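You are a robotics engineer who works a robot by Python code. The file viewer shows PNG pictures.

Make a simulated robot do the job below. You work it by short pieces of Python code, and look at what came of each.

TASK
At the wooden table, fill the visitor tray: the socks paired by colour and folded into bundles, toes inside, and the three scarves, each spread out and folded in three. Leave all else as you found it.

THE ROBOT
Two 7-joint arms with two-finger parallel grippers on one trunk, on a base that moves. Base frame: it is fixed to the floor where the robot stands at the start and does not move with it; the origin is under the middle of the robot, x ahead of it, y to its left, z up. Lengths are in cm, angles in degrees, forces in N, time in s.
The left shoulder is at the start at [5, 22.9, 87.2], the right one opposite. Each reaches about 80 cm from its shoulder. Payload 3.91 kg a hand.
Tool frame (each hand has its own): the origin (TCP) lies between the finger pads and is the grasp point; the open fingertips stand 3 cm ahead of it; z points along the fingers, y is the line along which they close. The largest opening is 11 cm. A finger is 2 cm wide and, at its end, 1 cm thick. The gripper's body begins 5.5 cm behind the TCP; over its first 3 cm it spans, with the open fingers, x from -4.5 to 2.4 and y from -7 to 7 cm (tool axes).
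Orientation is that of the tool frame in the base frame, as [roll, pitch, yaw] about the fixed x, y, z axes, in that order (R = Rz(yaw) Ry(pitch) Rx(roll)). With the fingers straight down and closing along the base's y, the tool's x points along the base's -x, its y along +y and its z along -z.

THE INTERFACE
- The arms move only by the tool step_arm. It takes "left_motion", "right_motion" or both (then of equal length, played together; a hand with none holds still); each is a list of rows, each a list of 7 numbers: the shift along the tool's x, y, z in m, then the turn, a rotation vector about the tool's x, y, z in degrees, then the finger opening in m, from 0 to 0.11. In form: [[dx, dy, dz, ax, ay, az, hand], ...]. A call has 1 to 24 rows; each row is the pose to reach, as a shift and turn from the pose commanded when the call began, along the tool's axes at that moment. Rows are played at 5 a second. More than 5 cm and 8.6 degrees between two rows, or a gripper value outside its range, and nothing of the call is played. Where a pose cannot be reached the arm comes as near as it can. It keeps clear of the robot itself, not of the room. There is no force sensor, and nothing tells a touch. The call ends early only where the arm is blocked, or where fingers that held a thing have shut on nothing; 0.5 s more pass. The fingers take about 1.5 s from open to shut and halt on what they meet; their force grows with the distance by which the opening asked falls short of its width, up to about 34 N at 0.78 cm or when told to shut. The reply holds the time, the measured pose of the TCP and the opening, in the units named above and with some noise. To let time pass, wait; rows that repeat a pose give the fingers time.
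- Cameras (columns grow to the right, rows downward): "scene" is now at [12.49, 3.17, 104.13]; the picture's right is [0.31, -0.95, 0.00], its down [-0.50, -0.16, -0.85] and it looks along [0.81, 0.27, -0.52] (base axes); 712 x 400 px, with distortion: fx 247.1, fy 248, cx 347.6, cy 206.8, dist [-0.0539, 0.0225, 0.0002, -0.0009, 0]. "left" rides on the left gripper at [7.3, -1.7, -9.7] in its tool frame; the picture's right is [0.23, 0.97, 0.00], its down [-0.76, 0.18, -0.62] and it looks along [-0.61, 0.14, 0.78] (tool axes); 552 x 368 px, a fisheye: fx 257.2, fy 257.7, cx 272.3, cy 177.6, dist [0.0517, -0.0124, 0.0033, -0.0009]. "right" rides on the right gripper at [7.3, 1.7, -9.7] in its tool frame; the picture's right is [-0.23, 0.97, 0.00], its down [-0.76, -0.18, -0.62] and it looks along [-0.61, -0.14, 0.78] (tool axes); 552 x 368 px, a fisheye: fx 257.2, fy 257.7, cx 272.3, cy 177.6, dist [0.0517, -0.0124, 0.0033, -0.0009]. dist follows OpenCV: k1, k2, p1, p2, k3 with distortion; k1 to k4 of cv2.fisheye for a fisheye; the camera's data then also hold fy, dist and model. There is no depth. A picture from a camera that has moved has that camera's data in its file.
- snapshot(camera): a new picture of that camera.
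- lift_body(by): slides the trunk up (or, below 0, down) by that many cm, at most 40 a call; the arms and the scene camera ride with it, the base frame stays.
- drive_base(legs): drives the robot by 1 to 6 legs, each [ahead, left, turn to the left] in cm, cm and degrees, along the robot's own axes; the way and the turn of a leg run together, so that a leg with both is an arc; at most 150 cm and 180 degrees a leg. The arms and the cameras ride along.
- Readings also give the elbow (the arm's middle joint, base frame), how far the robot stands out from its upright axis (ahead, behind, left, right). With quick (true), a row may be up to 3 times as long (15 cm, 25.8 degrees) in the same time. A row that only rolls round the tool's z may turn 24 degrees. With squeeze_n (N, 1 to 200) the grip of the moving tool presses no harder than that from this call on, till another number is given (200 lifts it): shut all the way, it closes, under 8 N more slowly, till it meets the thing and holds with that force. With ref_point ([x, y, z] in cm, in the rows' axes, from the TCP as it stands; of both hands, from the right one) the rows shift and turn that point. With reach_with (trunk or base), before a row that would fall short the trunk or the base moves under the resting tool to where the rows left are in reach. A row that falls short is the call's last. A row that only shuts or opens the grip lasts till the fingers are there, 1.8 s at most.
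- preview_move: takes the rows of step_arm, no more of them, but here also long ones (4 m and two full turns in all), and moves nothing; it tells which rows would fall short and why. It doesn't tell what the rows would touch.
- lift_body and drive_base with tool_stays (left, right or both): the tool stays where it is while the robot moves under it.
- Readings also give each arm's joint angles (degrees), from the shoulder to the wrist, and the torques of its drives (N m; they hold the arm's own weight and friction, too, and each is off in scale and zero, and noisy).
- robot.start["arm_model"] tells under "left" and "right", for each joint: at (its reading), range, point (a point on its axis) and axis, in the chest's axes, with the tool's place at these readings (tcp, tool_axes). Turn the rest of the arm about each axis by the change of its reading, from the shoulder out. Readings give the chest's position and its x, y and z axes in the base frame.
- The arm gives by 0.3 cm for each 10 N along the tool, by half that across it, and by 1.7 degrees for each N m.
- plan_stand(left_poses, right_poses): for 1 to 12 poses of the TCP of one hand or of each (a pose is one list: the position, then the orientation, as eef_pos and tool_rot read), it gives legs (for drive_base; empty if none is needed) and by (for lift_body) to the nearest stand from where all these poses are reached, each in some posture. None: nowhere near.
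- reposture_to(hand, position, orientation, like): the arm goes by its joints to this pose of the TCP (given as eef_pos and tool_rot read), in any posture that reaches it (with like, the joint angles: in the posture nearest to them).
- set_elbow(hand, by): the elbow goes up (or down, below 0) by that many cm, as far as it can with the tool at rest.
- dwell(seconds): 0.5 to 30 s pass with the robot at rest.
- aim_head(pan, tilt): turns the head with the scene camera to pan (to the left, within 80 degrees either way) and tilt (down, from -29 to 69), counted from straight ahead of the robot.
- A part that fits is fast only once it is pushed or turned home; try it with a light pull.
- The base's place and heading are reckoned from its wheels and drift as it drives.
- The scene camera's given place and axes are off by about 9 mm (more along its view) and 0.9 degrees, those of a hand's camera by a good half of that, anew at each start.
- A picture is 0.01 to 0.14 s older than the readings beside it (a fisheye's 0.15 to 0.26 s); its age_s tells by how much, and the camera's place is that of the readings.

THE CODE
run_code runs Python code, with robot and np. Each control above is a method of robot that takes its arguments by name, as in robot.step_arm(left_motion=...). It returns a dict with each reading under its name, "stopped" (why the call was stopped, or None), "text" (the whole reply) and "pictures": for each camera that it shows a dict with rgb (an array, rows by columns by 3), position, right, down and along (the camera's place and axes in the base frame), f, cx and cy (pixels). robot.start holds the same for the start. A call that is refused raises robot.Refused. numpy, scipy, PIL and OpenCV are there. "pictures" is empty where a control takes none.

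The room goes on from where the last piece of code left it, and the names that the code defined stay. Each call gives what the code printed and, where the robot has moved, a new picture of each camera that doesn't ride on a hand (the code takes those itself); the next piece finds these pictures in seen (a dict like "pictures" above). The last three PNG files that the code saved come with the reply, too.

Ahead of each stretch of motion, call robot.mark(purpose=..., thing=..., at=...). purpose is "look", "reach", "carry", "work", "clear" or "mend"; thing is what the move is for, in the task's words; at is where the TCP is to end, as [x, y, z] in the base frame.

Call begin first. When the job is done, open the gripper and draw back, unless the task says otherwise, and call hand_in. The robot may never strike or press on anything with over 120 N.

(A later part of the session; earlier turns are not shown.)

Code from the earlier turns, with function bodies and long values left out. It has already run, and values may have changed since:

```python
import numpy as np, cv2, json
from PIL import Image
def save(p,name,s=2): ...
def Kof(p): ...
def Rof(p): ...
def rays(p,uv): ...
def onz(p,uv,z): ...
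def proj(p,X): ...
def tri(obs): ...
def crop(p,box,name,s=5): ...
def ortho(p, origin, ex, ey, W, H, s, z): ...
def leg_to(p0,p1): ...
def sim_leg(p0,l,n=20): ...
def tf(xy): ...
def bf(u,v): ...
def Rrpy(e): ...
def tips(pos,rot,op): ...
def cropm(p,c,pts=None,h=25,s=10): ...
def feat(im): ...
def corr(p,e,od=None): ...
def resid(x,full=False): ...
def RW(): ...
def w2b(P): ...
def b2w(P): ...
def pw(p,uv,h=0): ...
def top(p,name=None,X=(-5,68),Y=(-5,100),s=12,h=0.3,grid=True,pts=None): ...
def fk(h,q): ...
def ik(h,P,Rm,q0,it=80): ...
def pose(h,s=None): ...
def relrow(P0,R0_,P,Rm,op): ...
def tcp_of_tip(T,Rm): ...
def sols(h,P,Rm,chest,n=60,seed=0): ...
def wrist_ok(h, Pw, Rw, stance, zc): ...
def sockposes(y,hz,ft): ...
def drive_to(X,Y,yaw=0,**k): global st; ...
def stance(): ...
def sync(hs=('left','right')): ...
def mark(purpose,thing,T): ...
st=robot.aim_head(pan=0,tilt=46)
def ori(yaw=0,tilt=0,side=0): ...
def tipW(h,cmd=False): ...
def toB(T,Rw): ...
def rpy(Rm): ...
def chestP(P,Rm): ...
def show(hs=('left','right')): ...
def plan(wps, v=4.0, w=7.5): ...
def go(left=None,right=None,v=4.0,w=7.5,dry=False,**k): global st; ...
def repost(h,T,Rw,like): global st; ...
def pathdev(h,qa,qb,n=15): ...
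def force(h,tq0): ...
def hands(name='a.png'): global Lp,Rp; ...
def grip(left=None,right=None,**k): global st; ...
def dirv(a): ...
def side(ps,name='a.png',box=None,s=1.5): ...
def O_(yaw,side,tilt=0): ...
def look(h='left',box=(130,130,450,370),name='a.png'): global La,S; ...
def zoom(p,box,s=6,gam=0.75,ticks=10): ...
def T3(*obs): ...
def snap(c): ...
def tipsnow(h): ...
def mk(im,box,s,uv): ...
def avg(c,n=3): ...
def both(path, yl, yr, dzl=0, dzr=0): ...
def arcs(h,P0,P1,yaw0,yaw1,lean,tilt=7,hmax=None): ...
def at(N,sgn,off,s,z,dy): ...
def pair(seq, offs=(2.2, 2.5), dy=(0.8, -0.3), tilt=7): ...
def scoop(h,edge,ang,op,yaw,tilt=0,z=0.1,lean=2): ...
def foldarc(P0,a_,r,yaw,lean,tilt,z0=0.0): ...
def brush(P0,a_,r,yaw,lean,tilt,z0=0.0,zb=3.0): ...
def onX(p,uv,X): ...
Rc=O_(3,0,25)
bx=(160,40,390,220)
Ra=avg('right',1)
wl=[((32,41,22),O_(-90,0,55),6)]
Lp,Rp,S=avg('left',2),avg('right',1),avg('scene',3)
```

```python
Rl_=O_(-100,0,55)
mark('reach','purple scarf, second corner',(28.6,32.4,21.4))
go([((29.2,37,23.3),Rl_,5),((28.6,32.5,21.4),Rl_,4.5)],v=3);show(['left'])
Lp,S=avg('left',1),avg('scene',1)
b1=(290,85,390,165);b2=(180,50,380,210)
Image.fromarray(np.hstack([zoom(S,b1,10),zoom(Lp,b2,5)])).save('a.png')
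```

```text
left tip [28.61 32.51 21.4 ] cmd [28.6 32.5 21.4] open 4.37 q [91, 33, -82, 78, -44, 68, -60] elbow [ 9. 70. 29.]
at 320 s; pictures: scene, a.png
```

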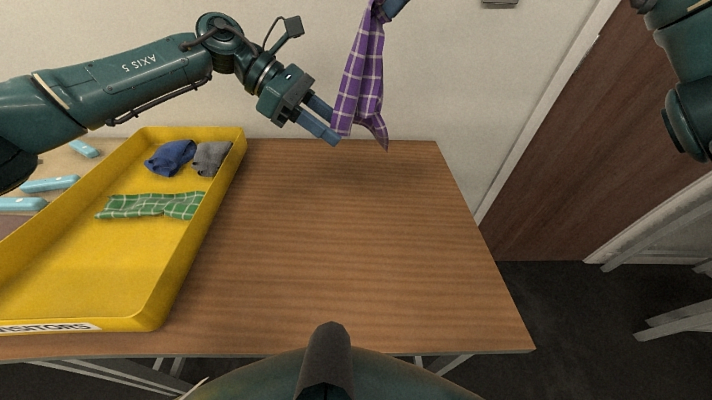

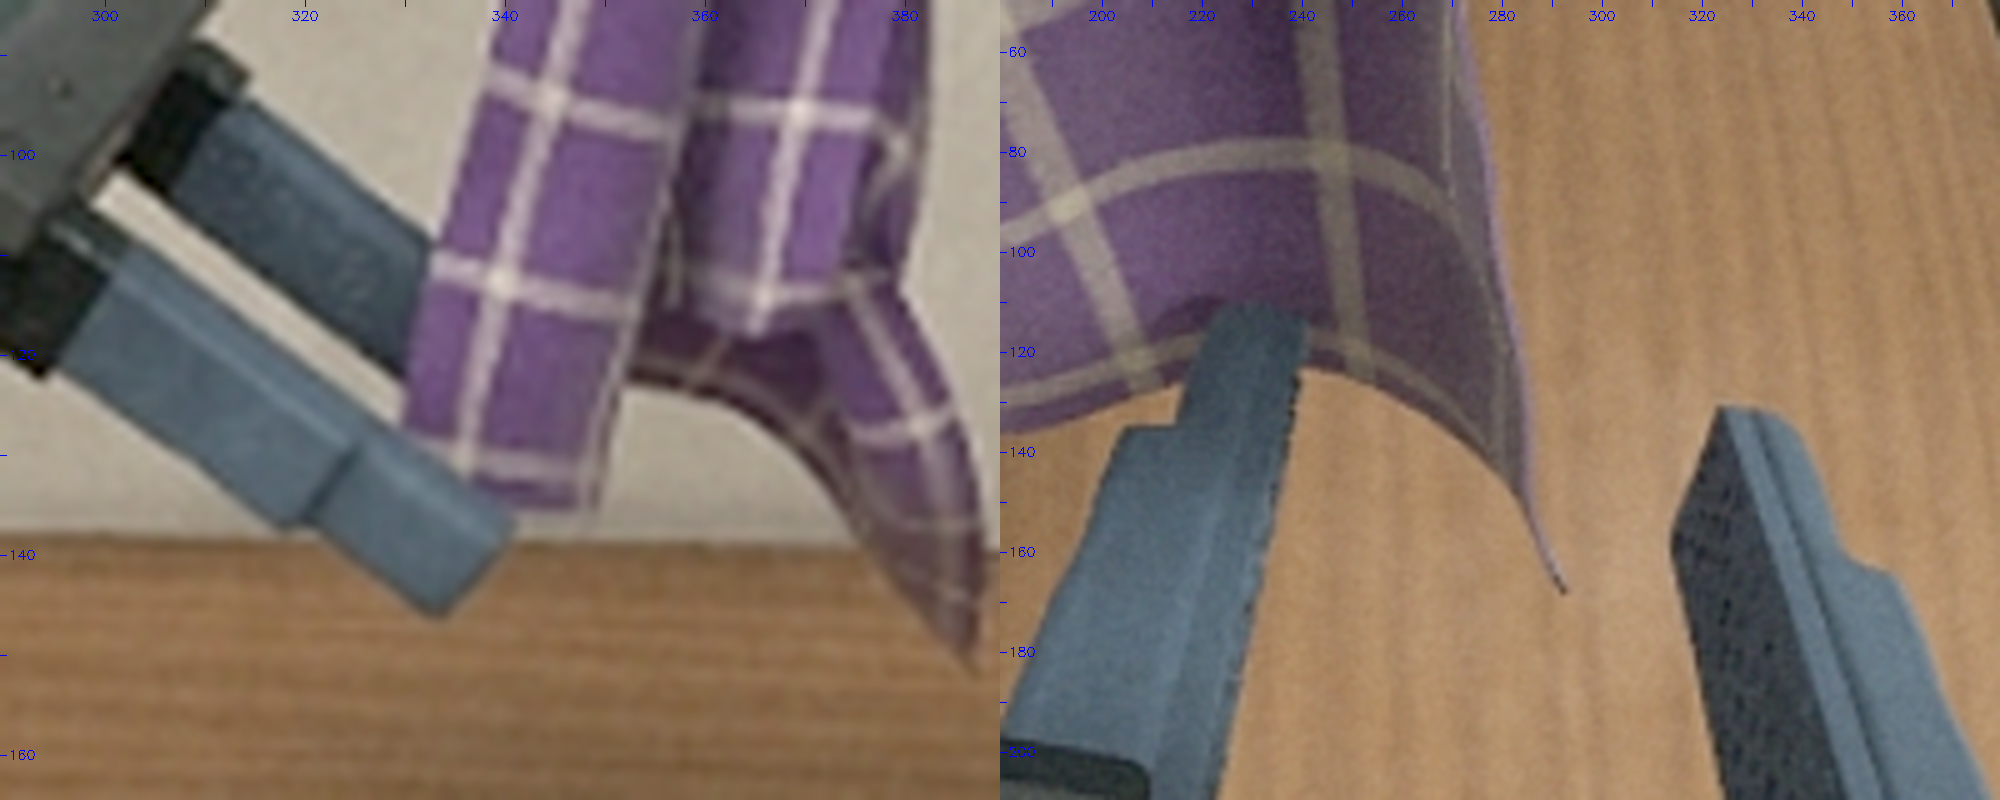

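```python
mark('work','purple scarf, spread out',(22,41.5,31));grip(left=0);show(['left'])
wl=[((26,37.5,26),O_(-95,0,46),0),((20,41.5,32),O_(-90,0,36),0)];wr=[((27,23.5,35),O_(78,0,40),0),((20,22.5,32),O_(90,0,36),0)]
go(wl,wr,dry=True);go(wl,wr,v=3);show()
Lp,Rp,S=avg('left',1),avg('right',1),avg('scene',1)
Image.fromarray(zoom(S,(220,50,470,260),5)).save('a.png');Image.fromarray(np.hstack([zoom(Lp,(190,0,370,190),4),zoom(Rp,(170,0,350,190),4)])).save('b.png')
```

```text
left tip [28.61 32.51 21.42] cmd [28.6 32.5 21.4] open 0.15 q [91, 33, -82, 78, -44, 68, -60] elbow [ 9. 70. 29.]
5 rows: every row is in reach
left tip [19.91 41.54 32.06] cmd [20.  41.5 32. ] open 0.15 q [115, 47, -84, 98, -49, 81, -32] elbow [ 3. 76. 38.]
right tip [20.   22.37 32.  ] cmd [20.  22.5 32. ] open 0.25 q [93, 41, -53, 98, -64, 95, -23] elbow [  7. -10.  31.]
at 324 s; pictures: scene, a.png, b.png
```

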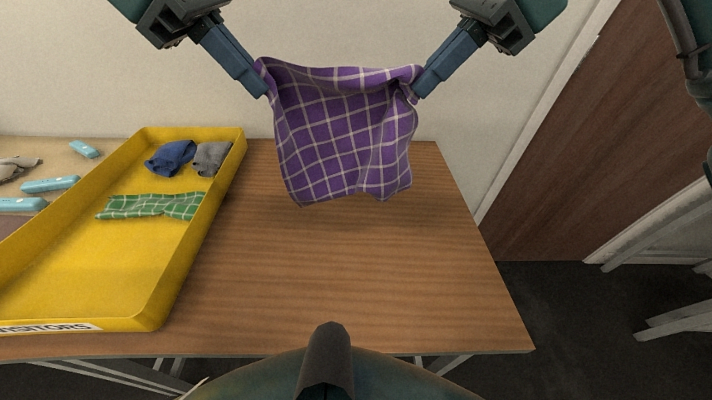

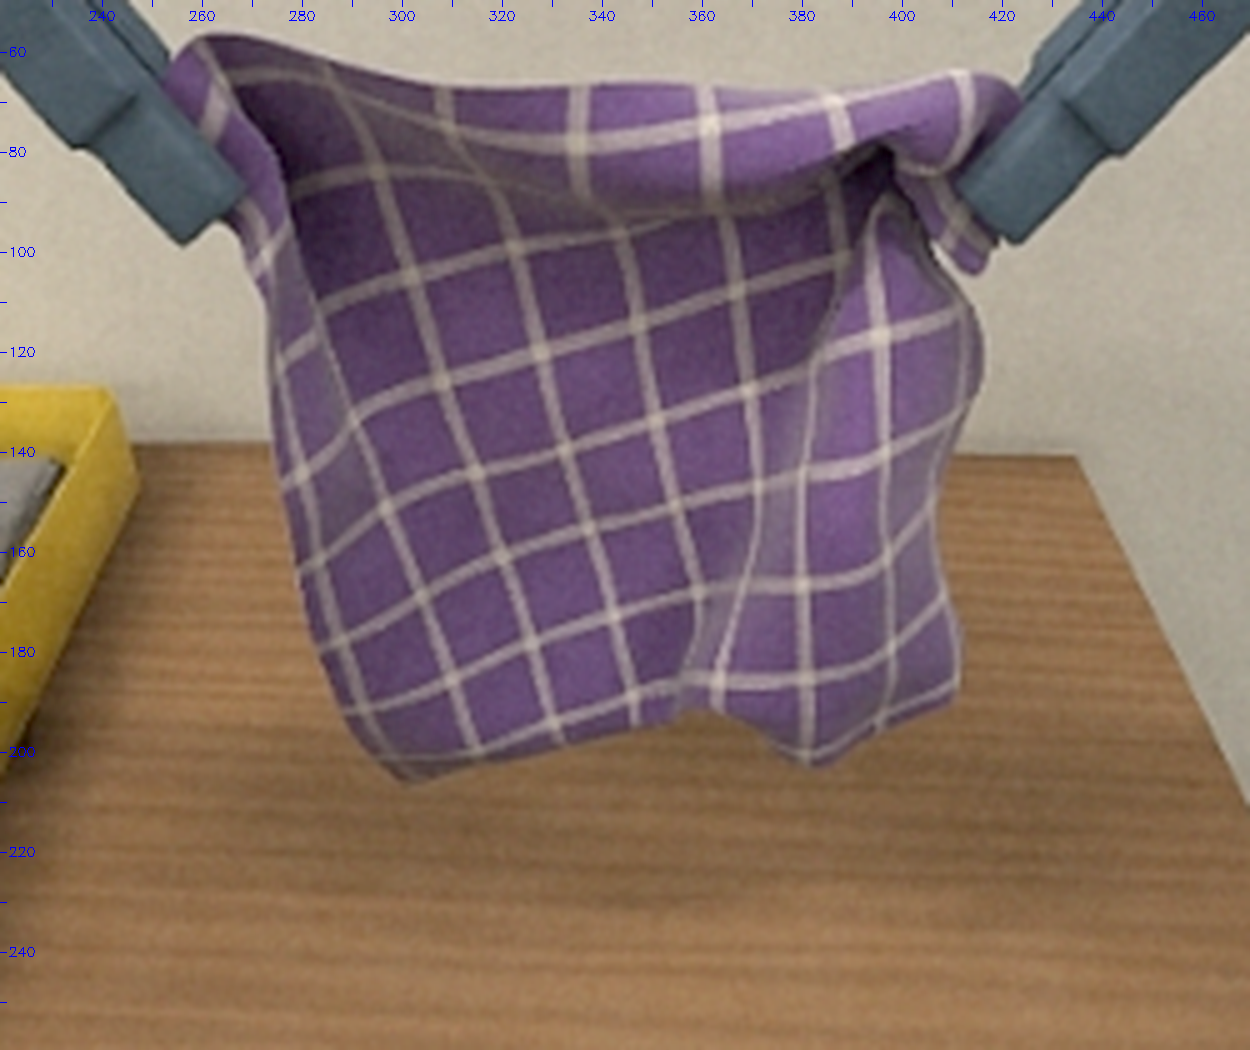

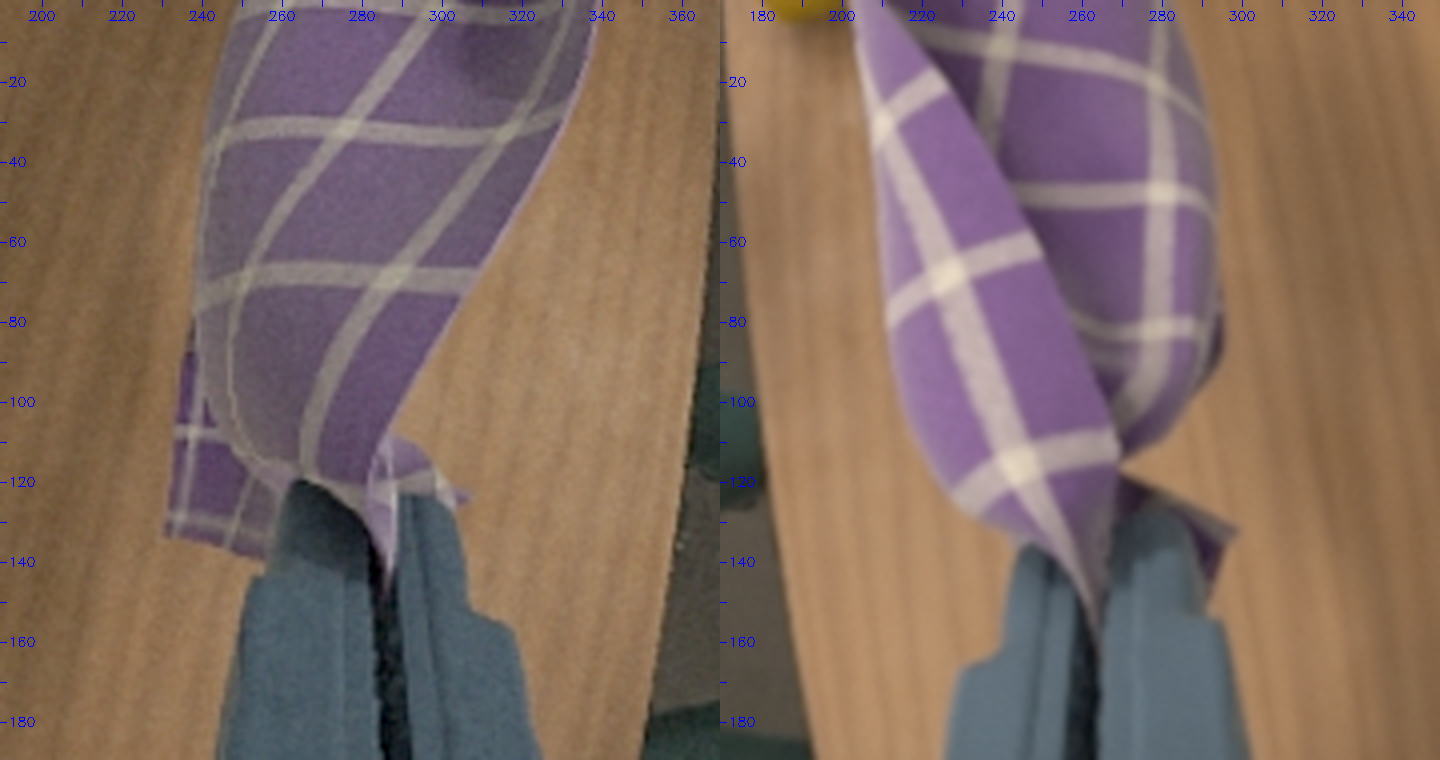

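```python
show()
print(stance())
p=avg('scene',3)
save(p['rgb'],'s.png') if False else None
from PIL import Image
Image.fromarray(np.clip(p['rgb'],0,255).astype(np.uint8)).resize((1424,800),Image.LANCZOS).save('s.png')
```

```text
left tip [19.91 41.54 32.06] cmd [20.  41.5 32. ] open 0.15 q [115, 47, -84, 98, -49, 81, -32] elbow [ 3. 76. 38.]
right tip [20.   22.37 32.  ] cmd [20.  22.5 32. ] open 0.25 q [93, 41, -53, 98, -64, 95, -23] elbow [  7. -10.  31.]
[-22.63  31.59   0.1   28.47]
at 326 s; pictures: s.png
```

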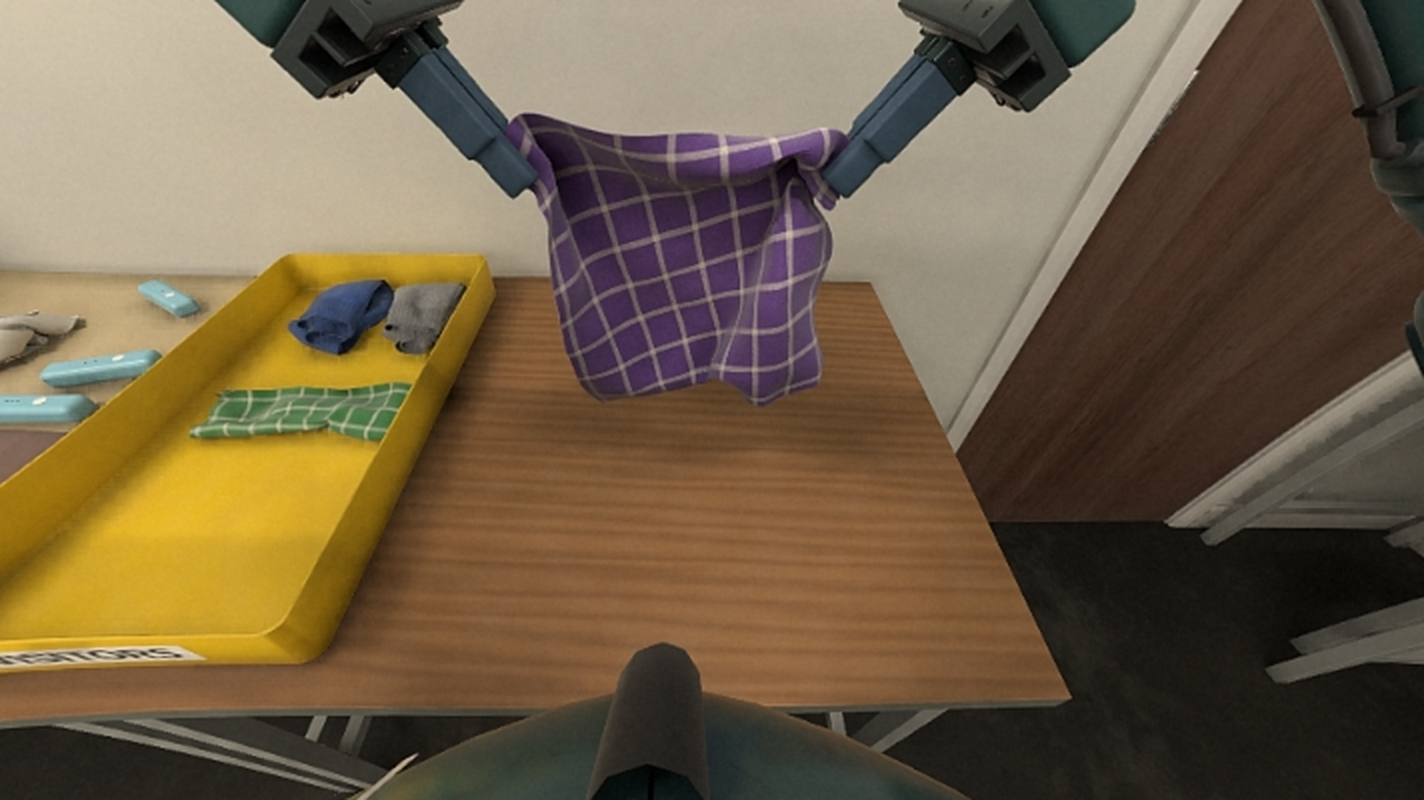

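```python
hands('a.png')
```

```text
at 326 s; pictures: a.png
```

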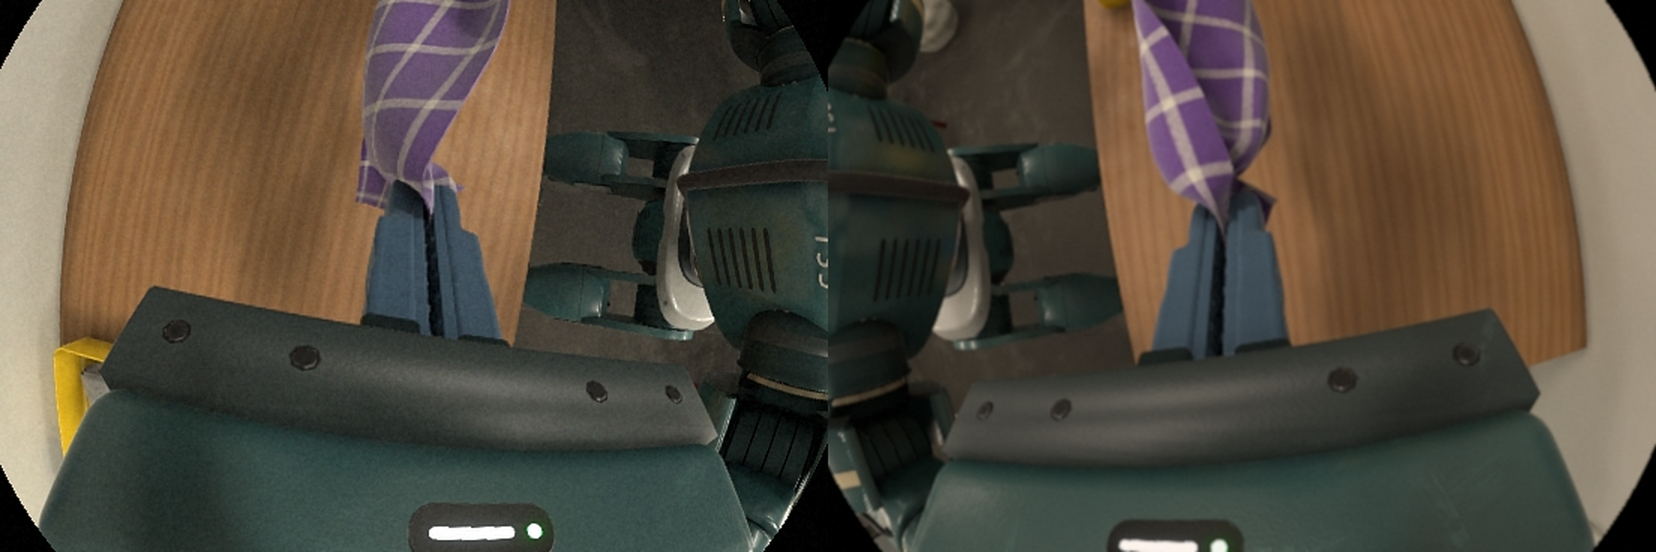

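```python
mark('work','purple scarf',(7,43,30))
l,r=both([(7,30,34,0,0)],43.0,21.0,0.3,0)
go(l,r,v=3);show()
p=avg('scene',2);Image.fromarray(p['rgb']).resize((1424,800),Image.LANCZOS).save('s.png');hands('a.png')
```

```text
left tip [ 6.98 42.95 30.38] cmd [ 7.  43.  30.3] open 0.15 q [122, 62, -81, 125, -44, 77, -18] elbow [-4. 81. 37.]
right tip [ 7.   20.97 29.96] cmd [ 7. 21. 30.] open 0.25 q [92, 54, -47, 126, -55, 90, -6] elbow [  2. -15.  30.]
at 329 s; pictures: scene, s.png, a.png
```

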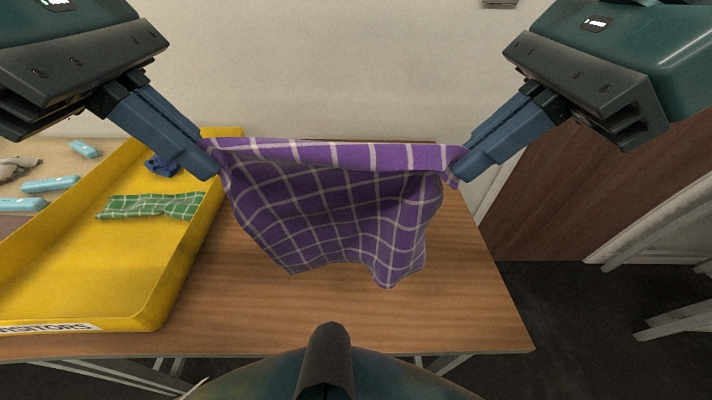

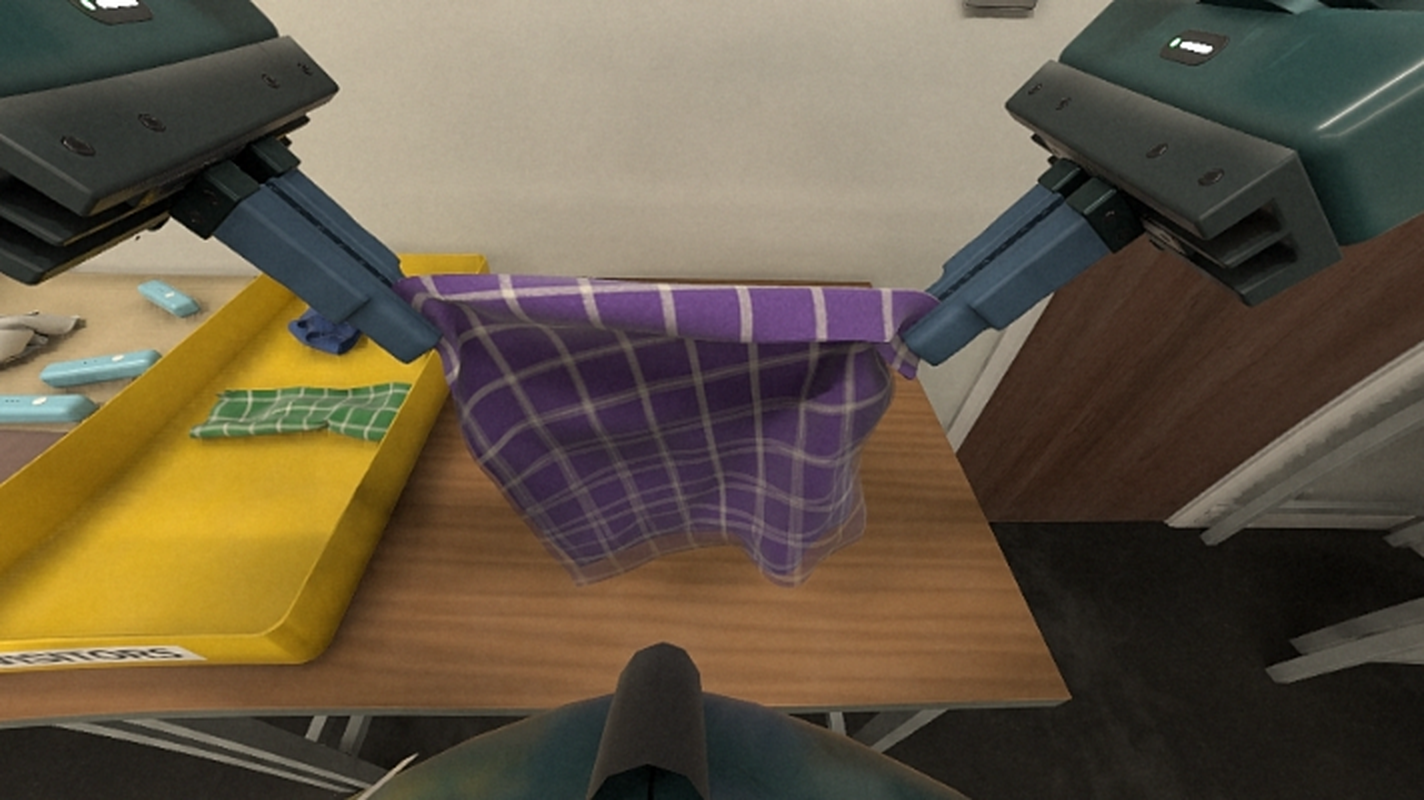

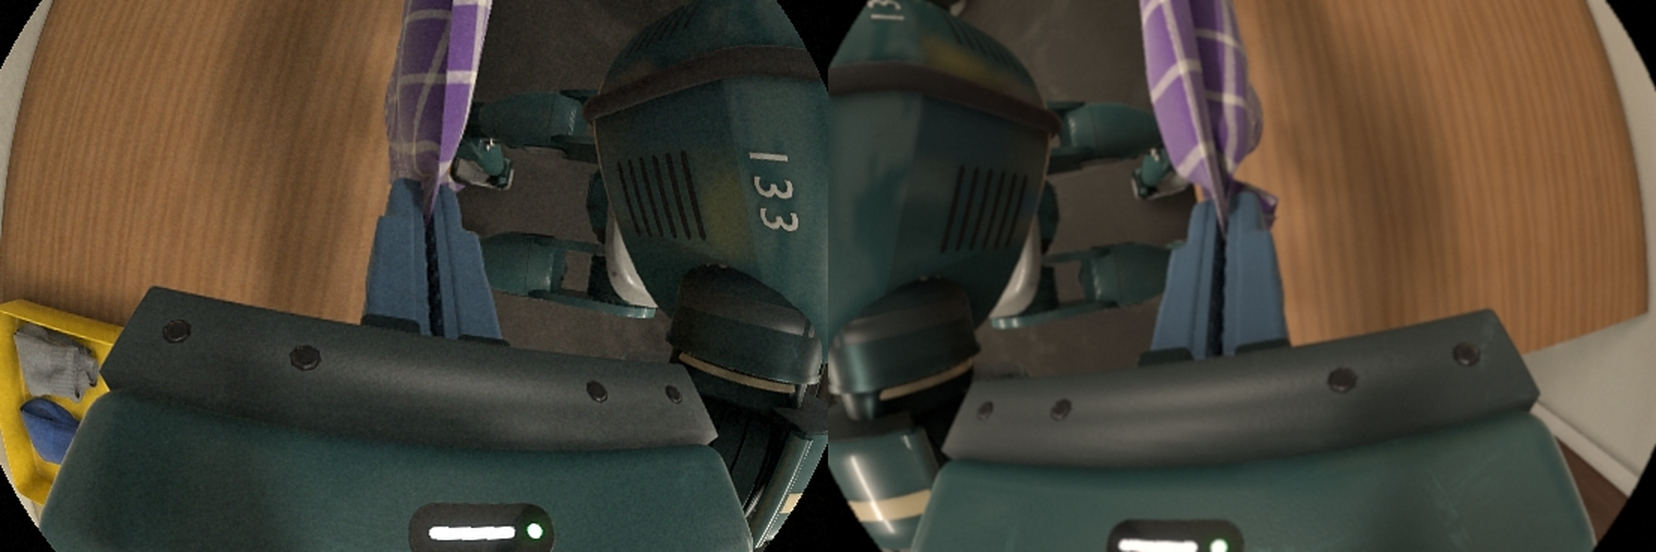

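```python
mark('work','purple scarf',(35,43,1.8))
l,r=both([(6.5,25.5,32,0,0),(12.5,18.5,28,3,0),(21.5,10.2,24,8,0),(29.5,3.8,20,10,0),(35,1.6,18,10,0)],43.0,21.0,0.3,0)
go(l,r,v=3);show()
p=avg('scene',2);top(p,'t.png',X=(0,48),Y=(8,58),s=20);hands('a.png')
```

```text
left tip [34.95 42.96  1.99] cmd [35.  43.   1.9] open 0.15 q [90, 33, -102, 80, -82, 59, -44] elbow [10. 70. 28.]
right tip [34.98 20.88  1.61] cmd [35.  21.   1.6] open 0.25 q [72, 31, -73, 79, -100, 75, -44] elbow [ 9. -6. 21.]
at 333 s; pictures: scene, t.png, a.png
```

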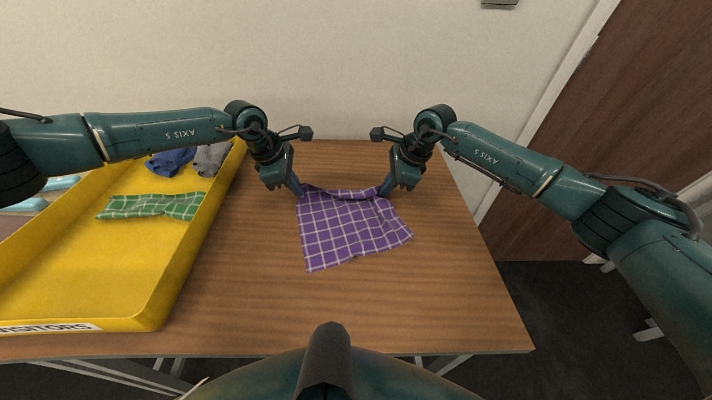

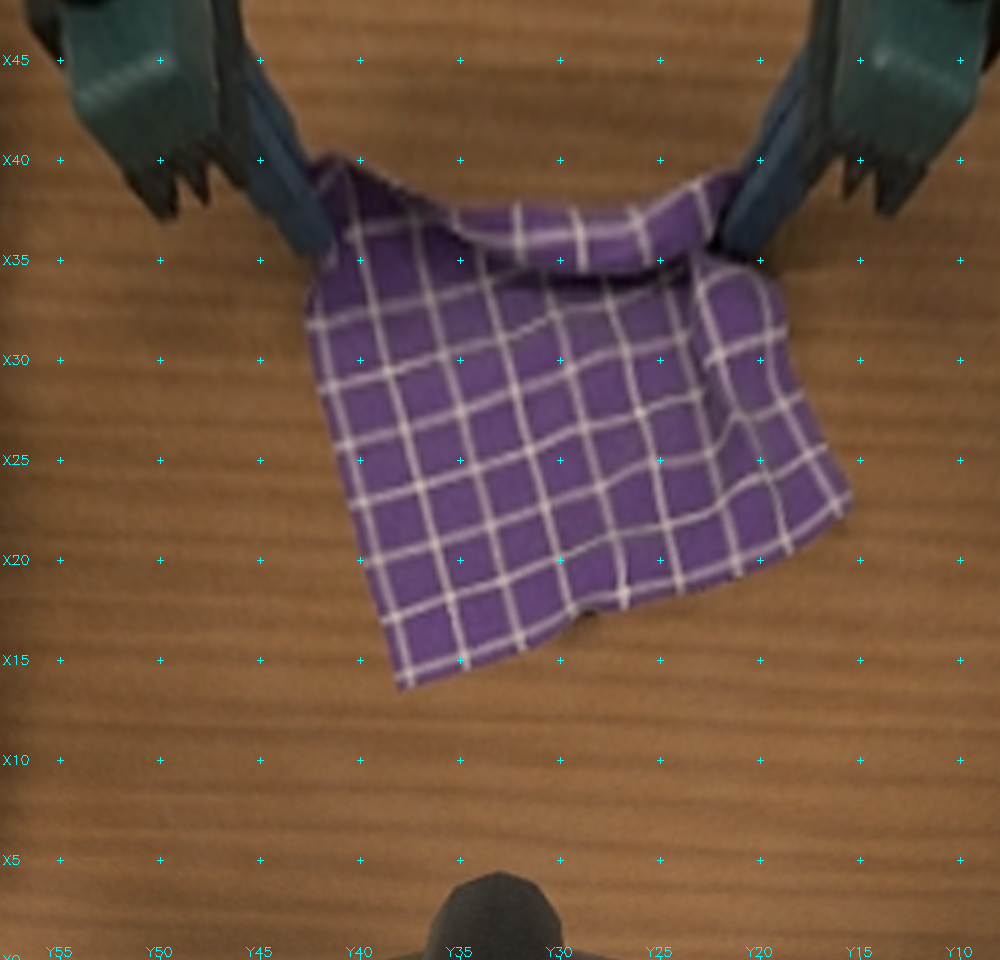

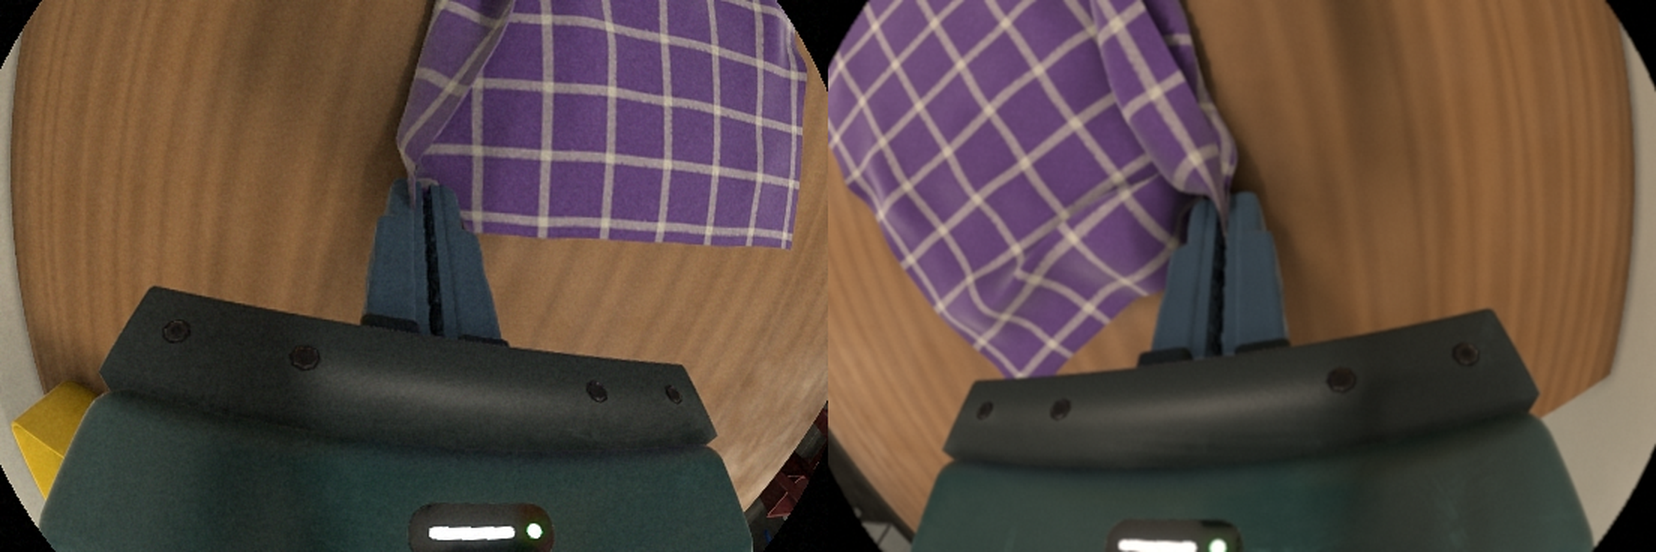

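```python
mark('work','purple scarf',(45,21.5,1.6))
l=[((35.3,43,1.9),O_(-90,10,18),1.8,3),((37.3,43.4,1.8),O_(-90,12,18),2.0),((40,44.2,2.2),O_(-90,15,18),2.2),((40,45.5,7),O_(-90,15,18),2.5),((35,47,14),O_(-90,8,14),2.8)]
r=[((35.3,21,1.7),O_(90,-10,18),1.8,3),((39.5,21.3,1.7),O_(90,-15,18),2.0),((45.5,21.6,1.6),O_(90,-22,18),2.2),((46,20.5,7),O_(90,-22,18),2.5),((38,17,14),O_(90,-10,14),2.8)]
go(l,r,v=2.5);show()
p=avg('scene',2);top(p,'t.png',X=(4,52),Y=(8,58),s=20);hands('a.png')
```

```text
left tip [35.   47.02 14.1 ] cmd [35. 47. 14.] open 2.67 q [103, 35, -98, 78, -75, 76, -47] elbow [ 8. 71. 34.]
right tip [38.01 16.93 14.07] cmd [38. 17. 14.] open 2.76 q [86, 30, -70, 70, -95, 89, -49] elbow [10. -5. 27.]
at 337 s; pictures: scene, t.png, a.png
```

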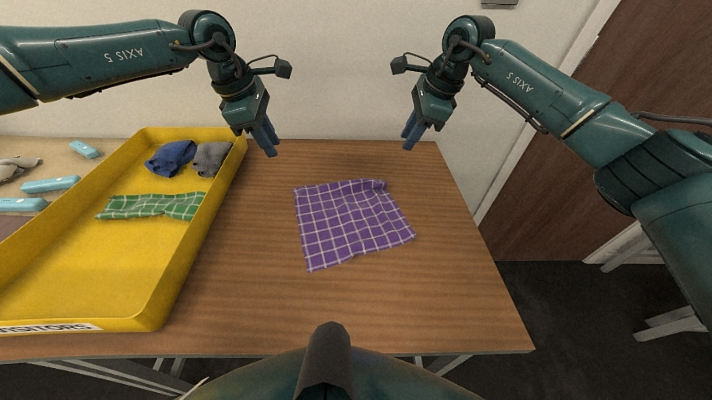

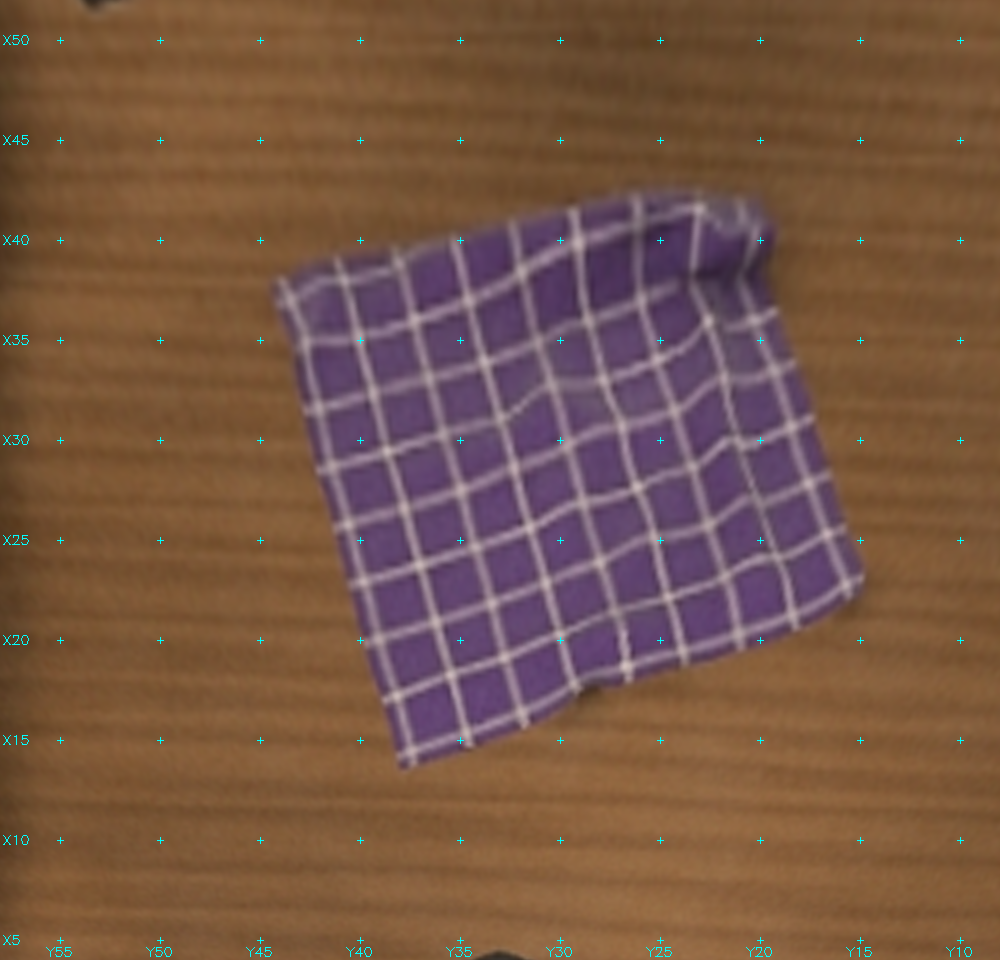

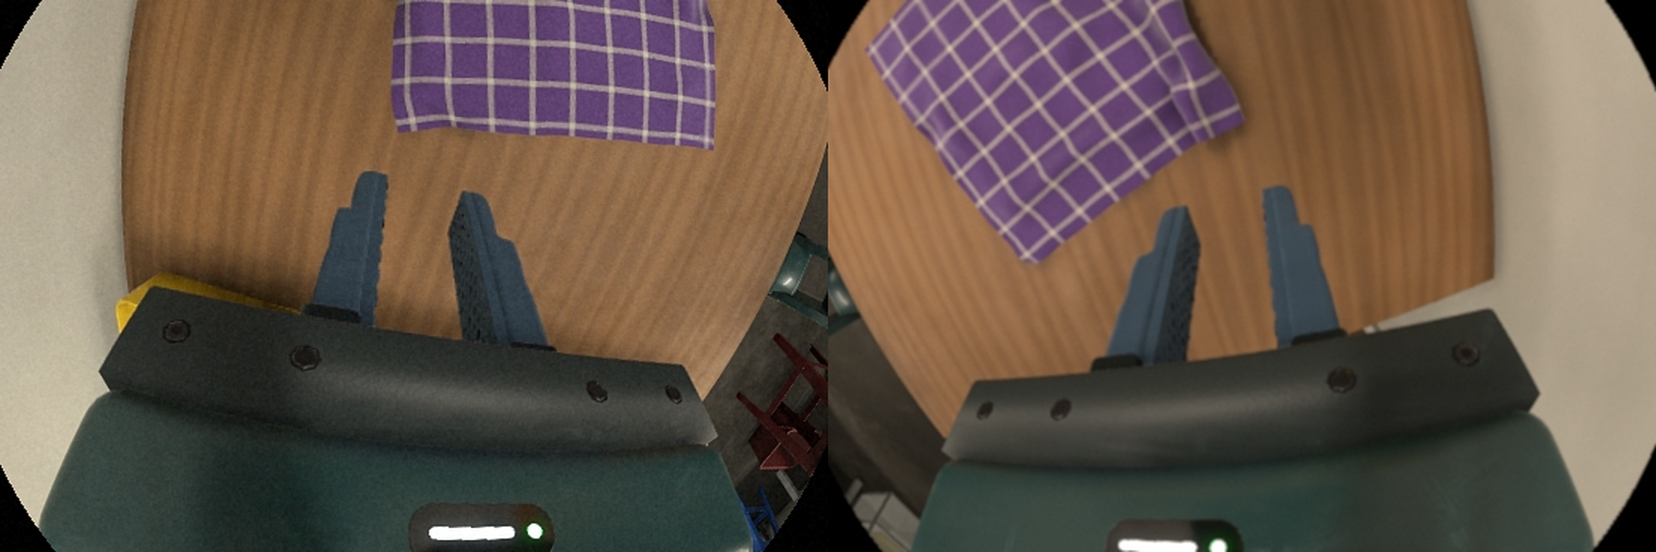

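```python
Rp=avg('right',3);Lp=avg('left',3)
Image.fromarray(zoom(Rp,(10,0,310,200),5)).save('a.png')
a=top(Rp,None,X=(8,50),Y=(10,50),s=20);b=top(Lp,None,X=(8,50),Y=(10,50),s=20)
Image.fromarray(np.hstack([b,a])).save('t.png')
Image.fromarray(zoom(p,(280,165,430,285),9)).save('s.png')
```

```text
at 337 s; pictures: a.png, t.png, s.png
```

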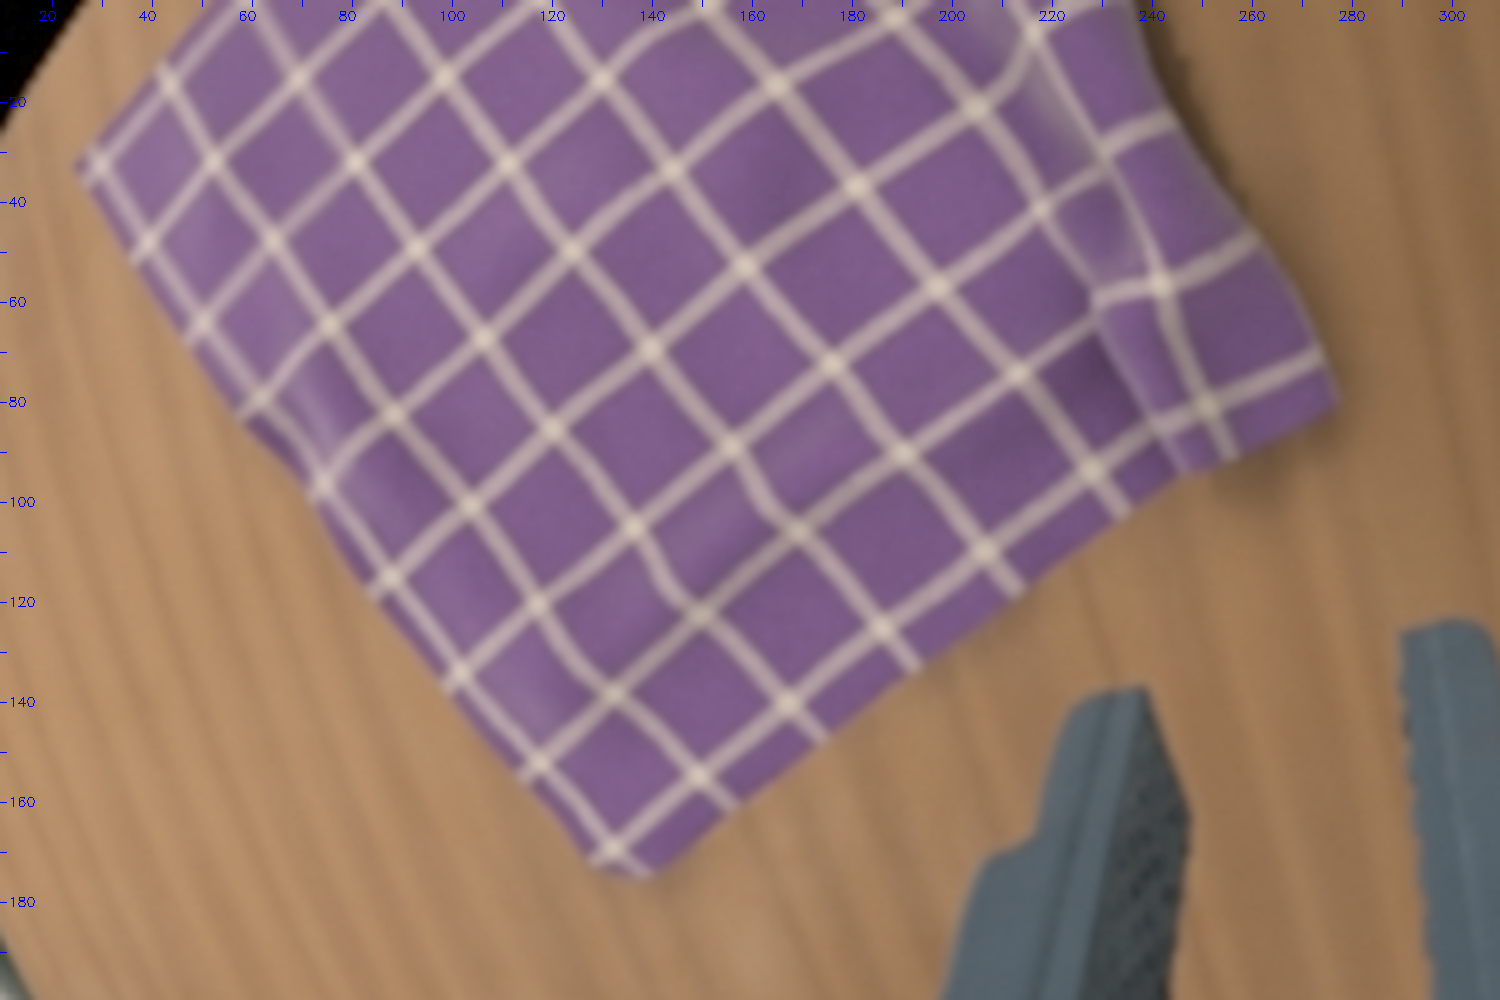

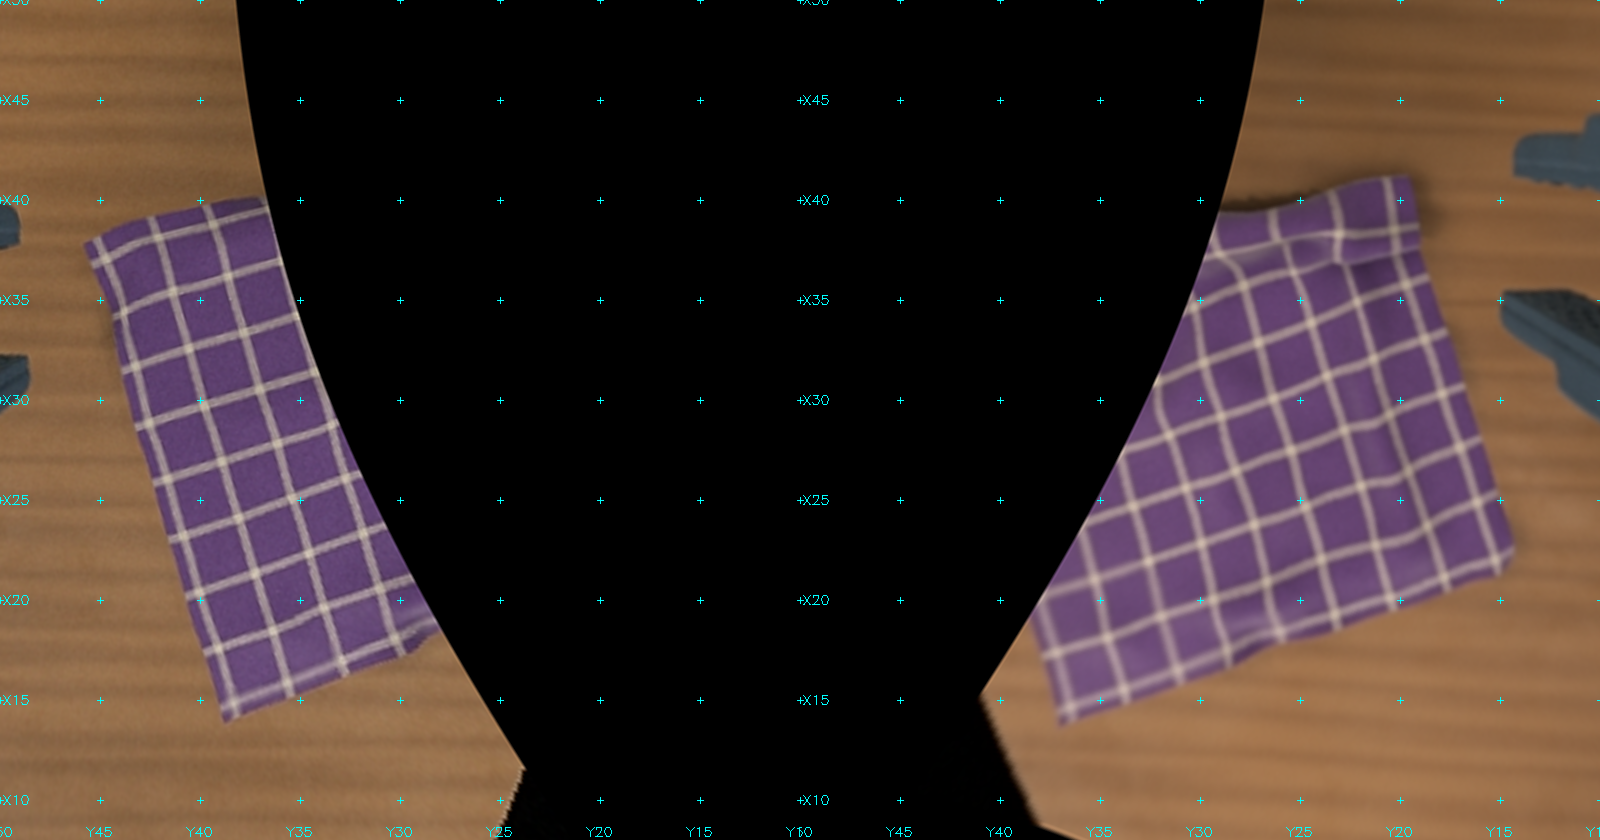

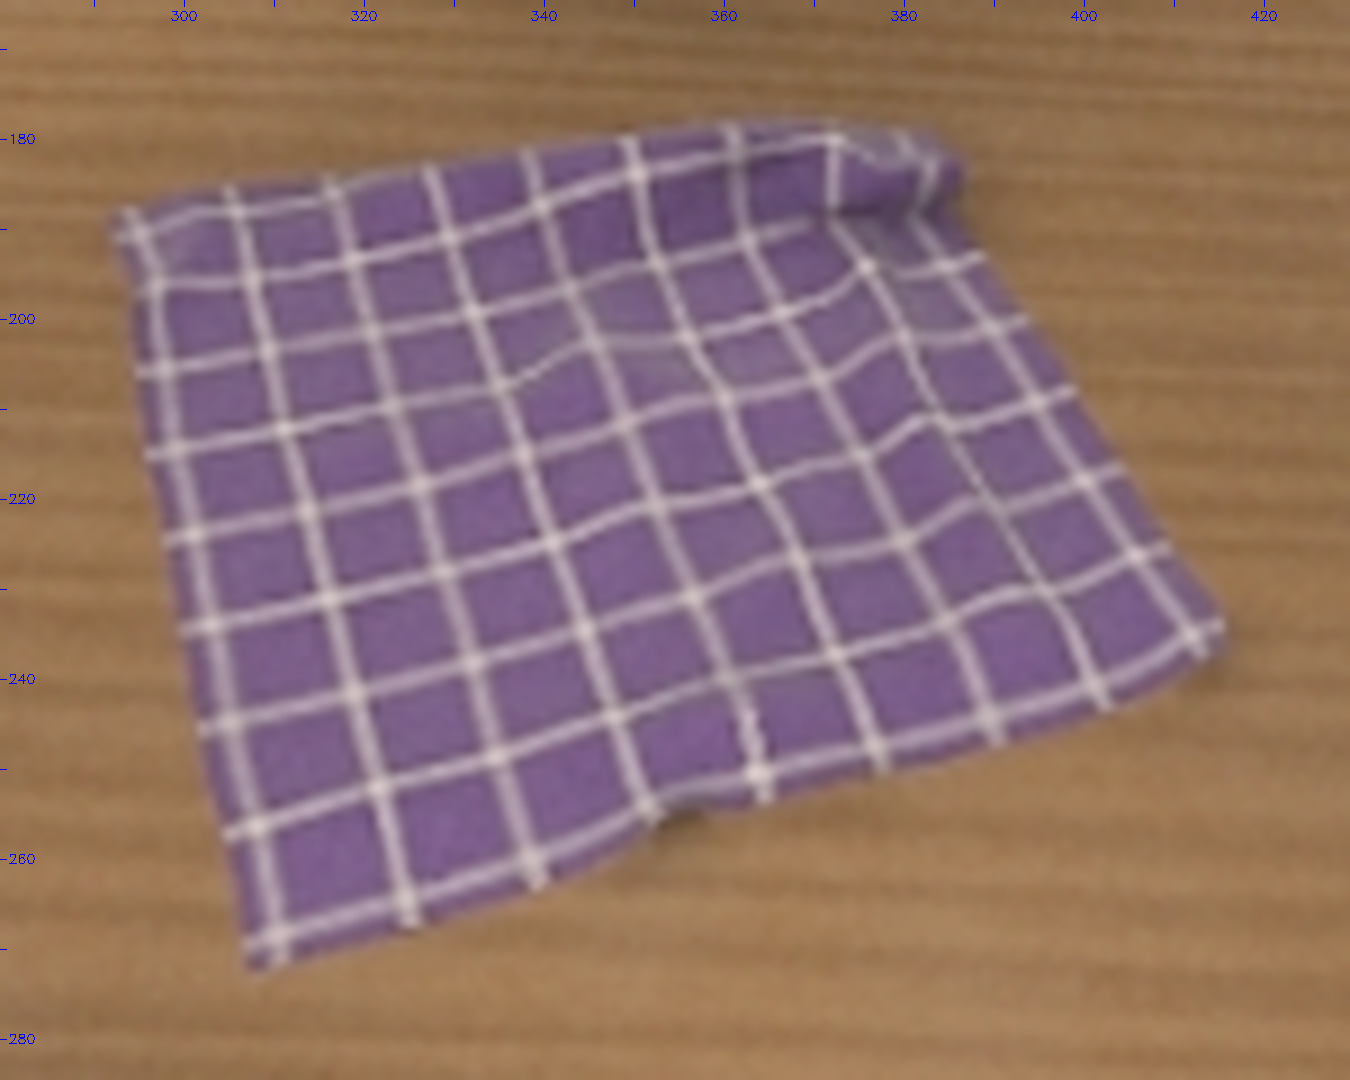

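```python
ang=18
eL=np.array([14.75,36.7])-0.45*dirv(ang)[:2];eR=np.array([20.7,16.9])-0.45*dirv(ang)[:2]
dl,cl=scoop('left',eL,ang,2.9,-90+ang,7,-0.05,-0.5);dr,cr=scoop('right',eR,ang,2.9,90+ang,7,0.0,2)
mark('reach','purple scarf',dl[0][0])
l=[((dl[0][0]+[5,3,8]),O_(-90+ang*0.7,2,9),2.9),(dl[0][0]+[0,0,2.5],dl[0][1],2.9)]
r=[((dr[0][0]+[5,0,8]),O_(90+ang*0.7,-2,9),2.9),(dr[0][0]+[0,0,2.5],dr[0][1],2.9)]
go(l,r,dry=True)
go(l,r,v=3.5);show()
Lp=avg('left',2);Rp=avg('right',2)
a=top(Lp,None,X=(8,24),Y=(28,44),s=45,pts=[eL]);b=top(Rp,None,X=(14,30),Y=(9,25),s=45,pts=[eR])
Image.fromarray(np.hstack([a,b])).save('t.png');side([Lp,Rp])
```

```text
8 rows: every row is in reach
left tip [15.66 37.    2.52] cmd [15.7  37.01  2.45] open 2.98 q [100, 29, -109, 115, -89, 67, 13] elbow [10. 68. 33.]
right tip [21.64 17.1   2.54] cmd [21.65 17.21  2.5 ] open 2.76 q [73, 43, -76, 106, -97, 89, -47] elbow [  5. -11.  22.]
at 339 s; pictures: scene, t.png, a.png
```

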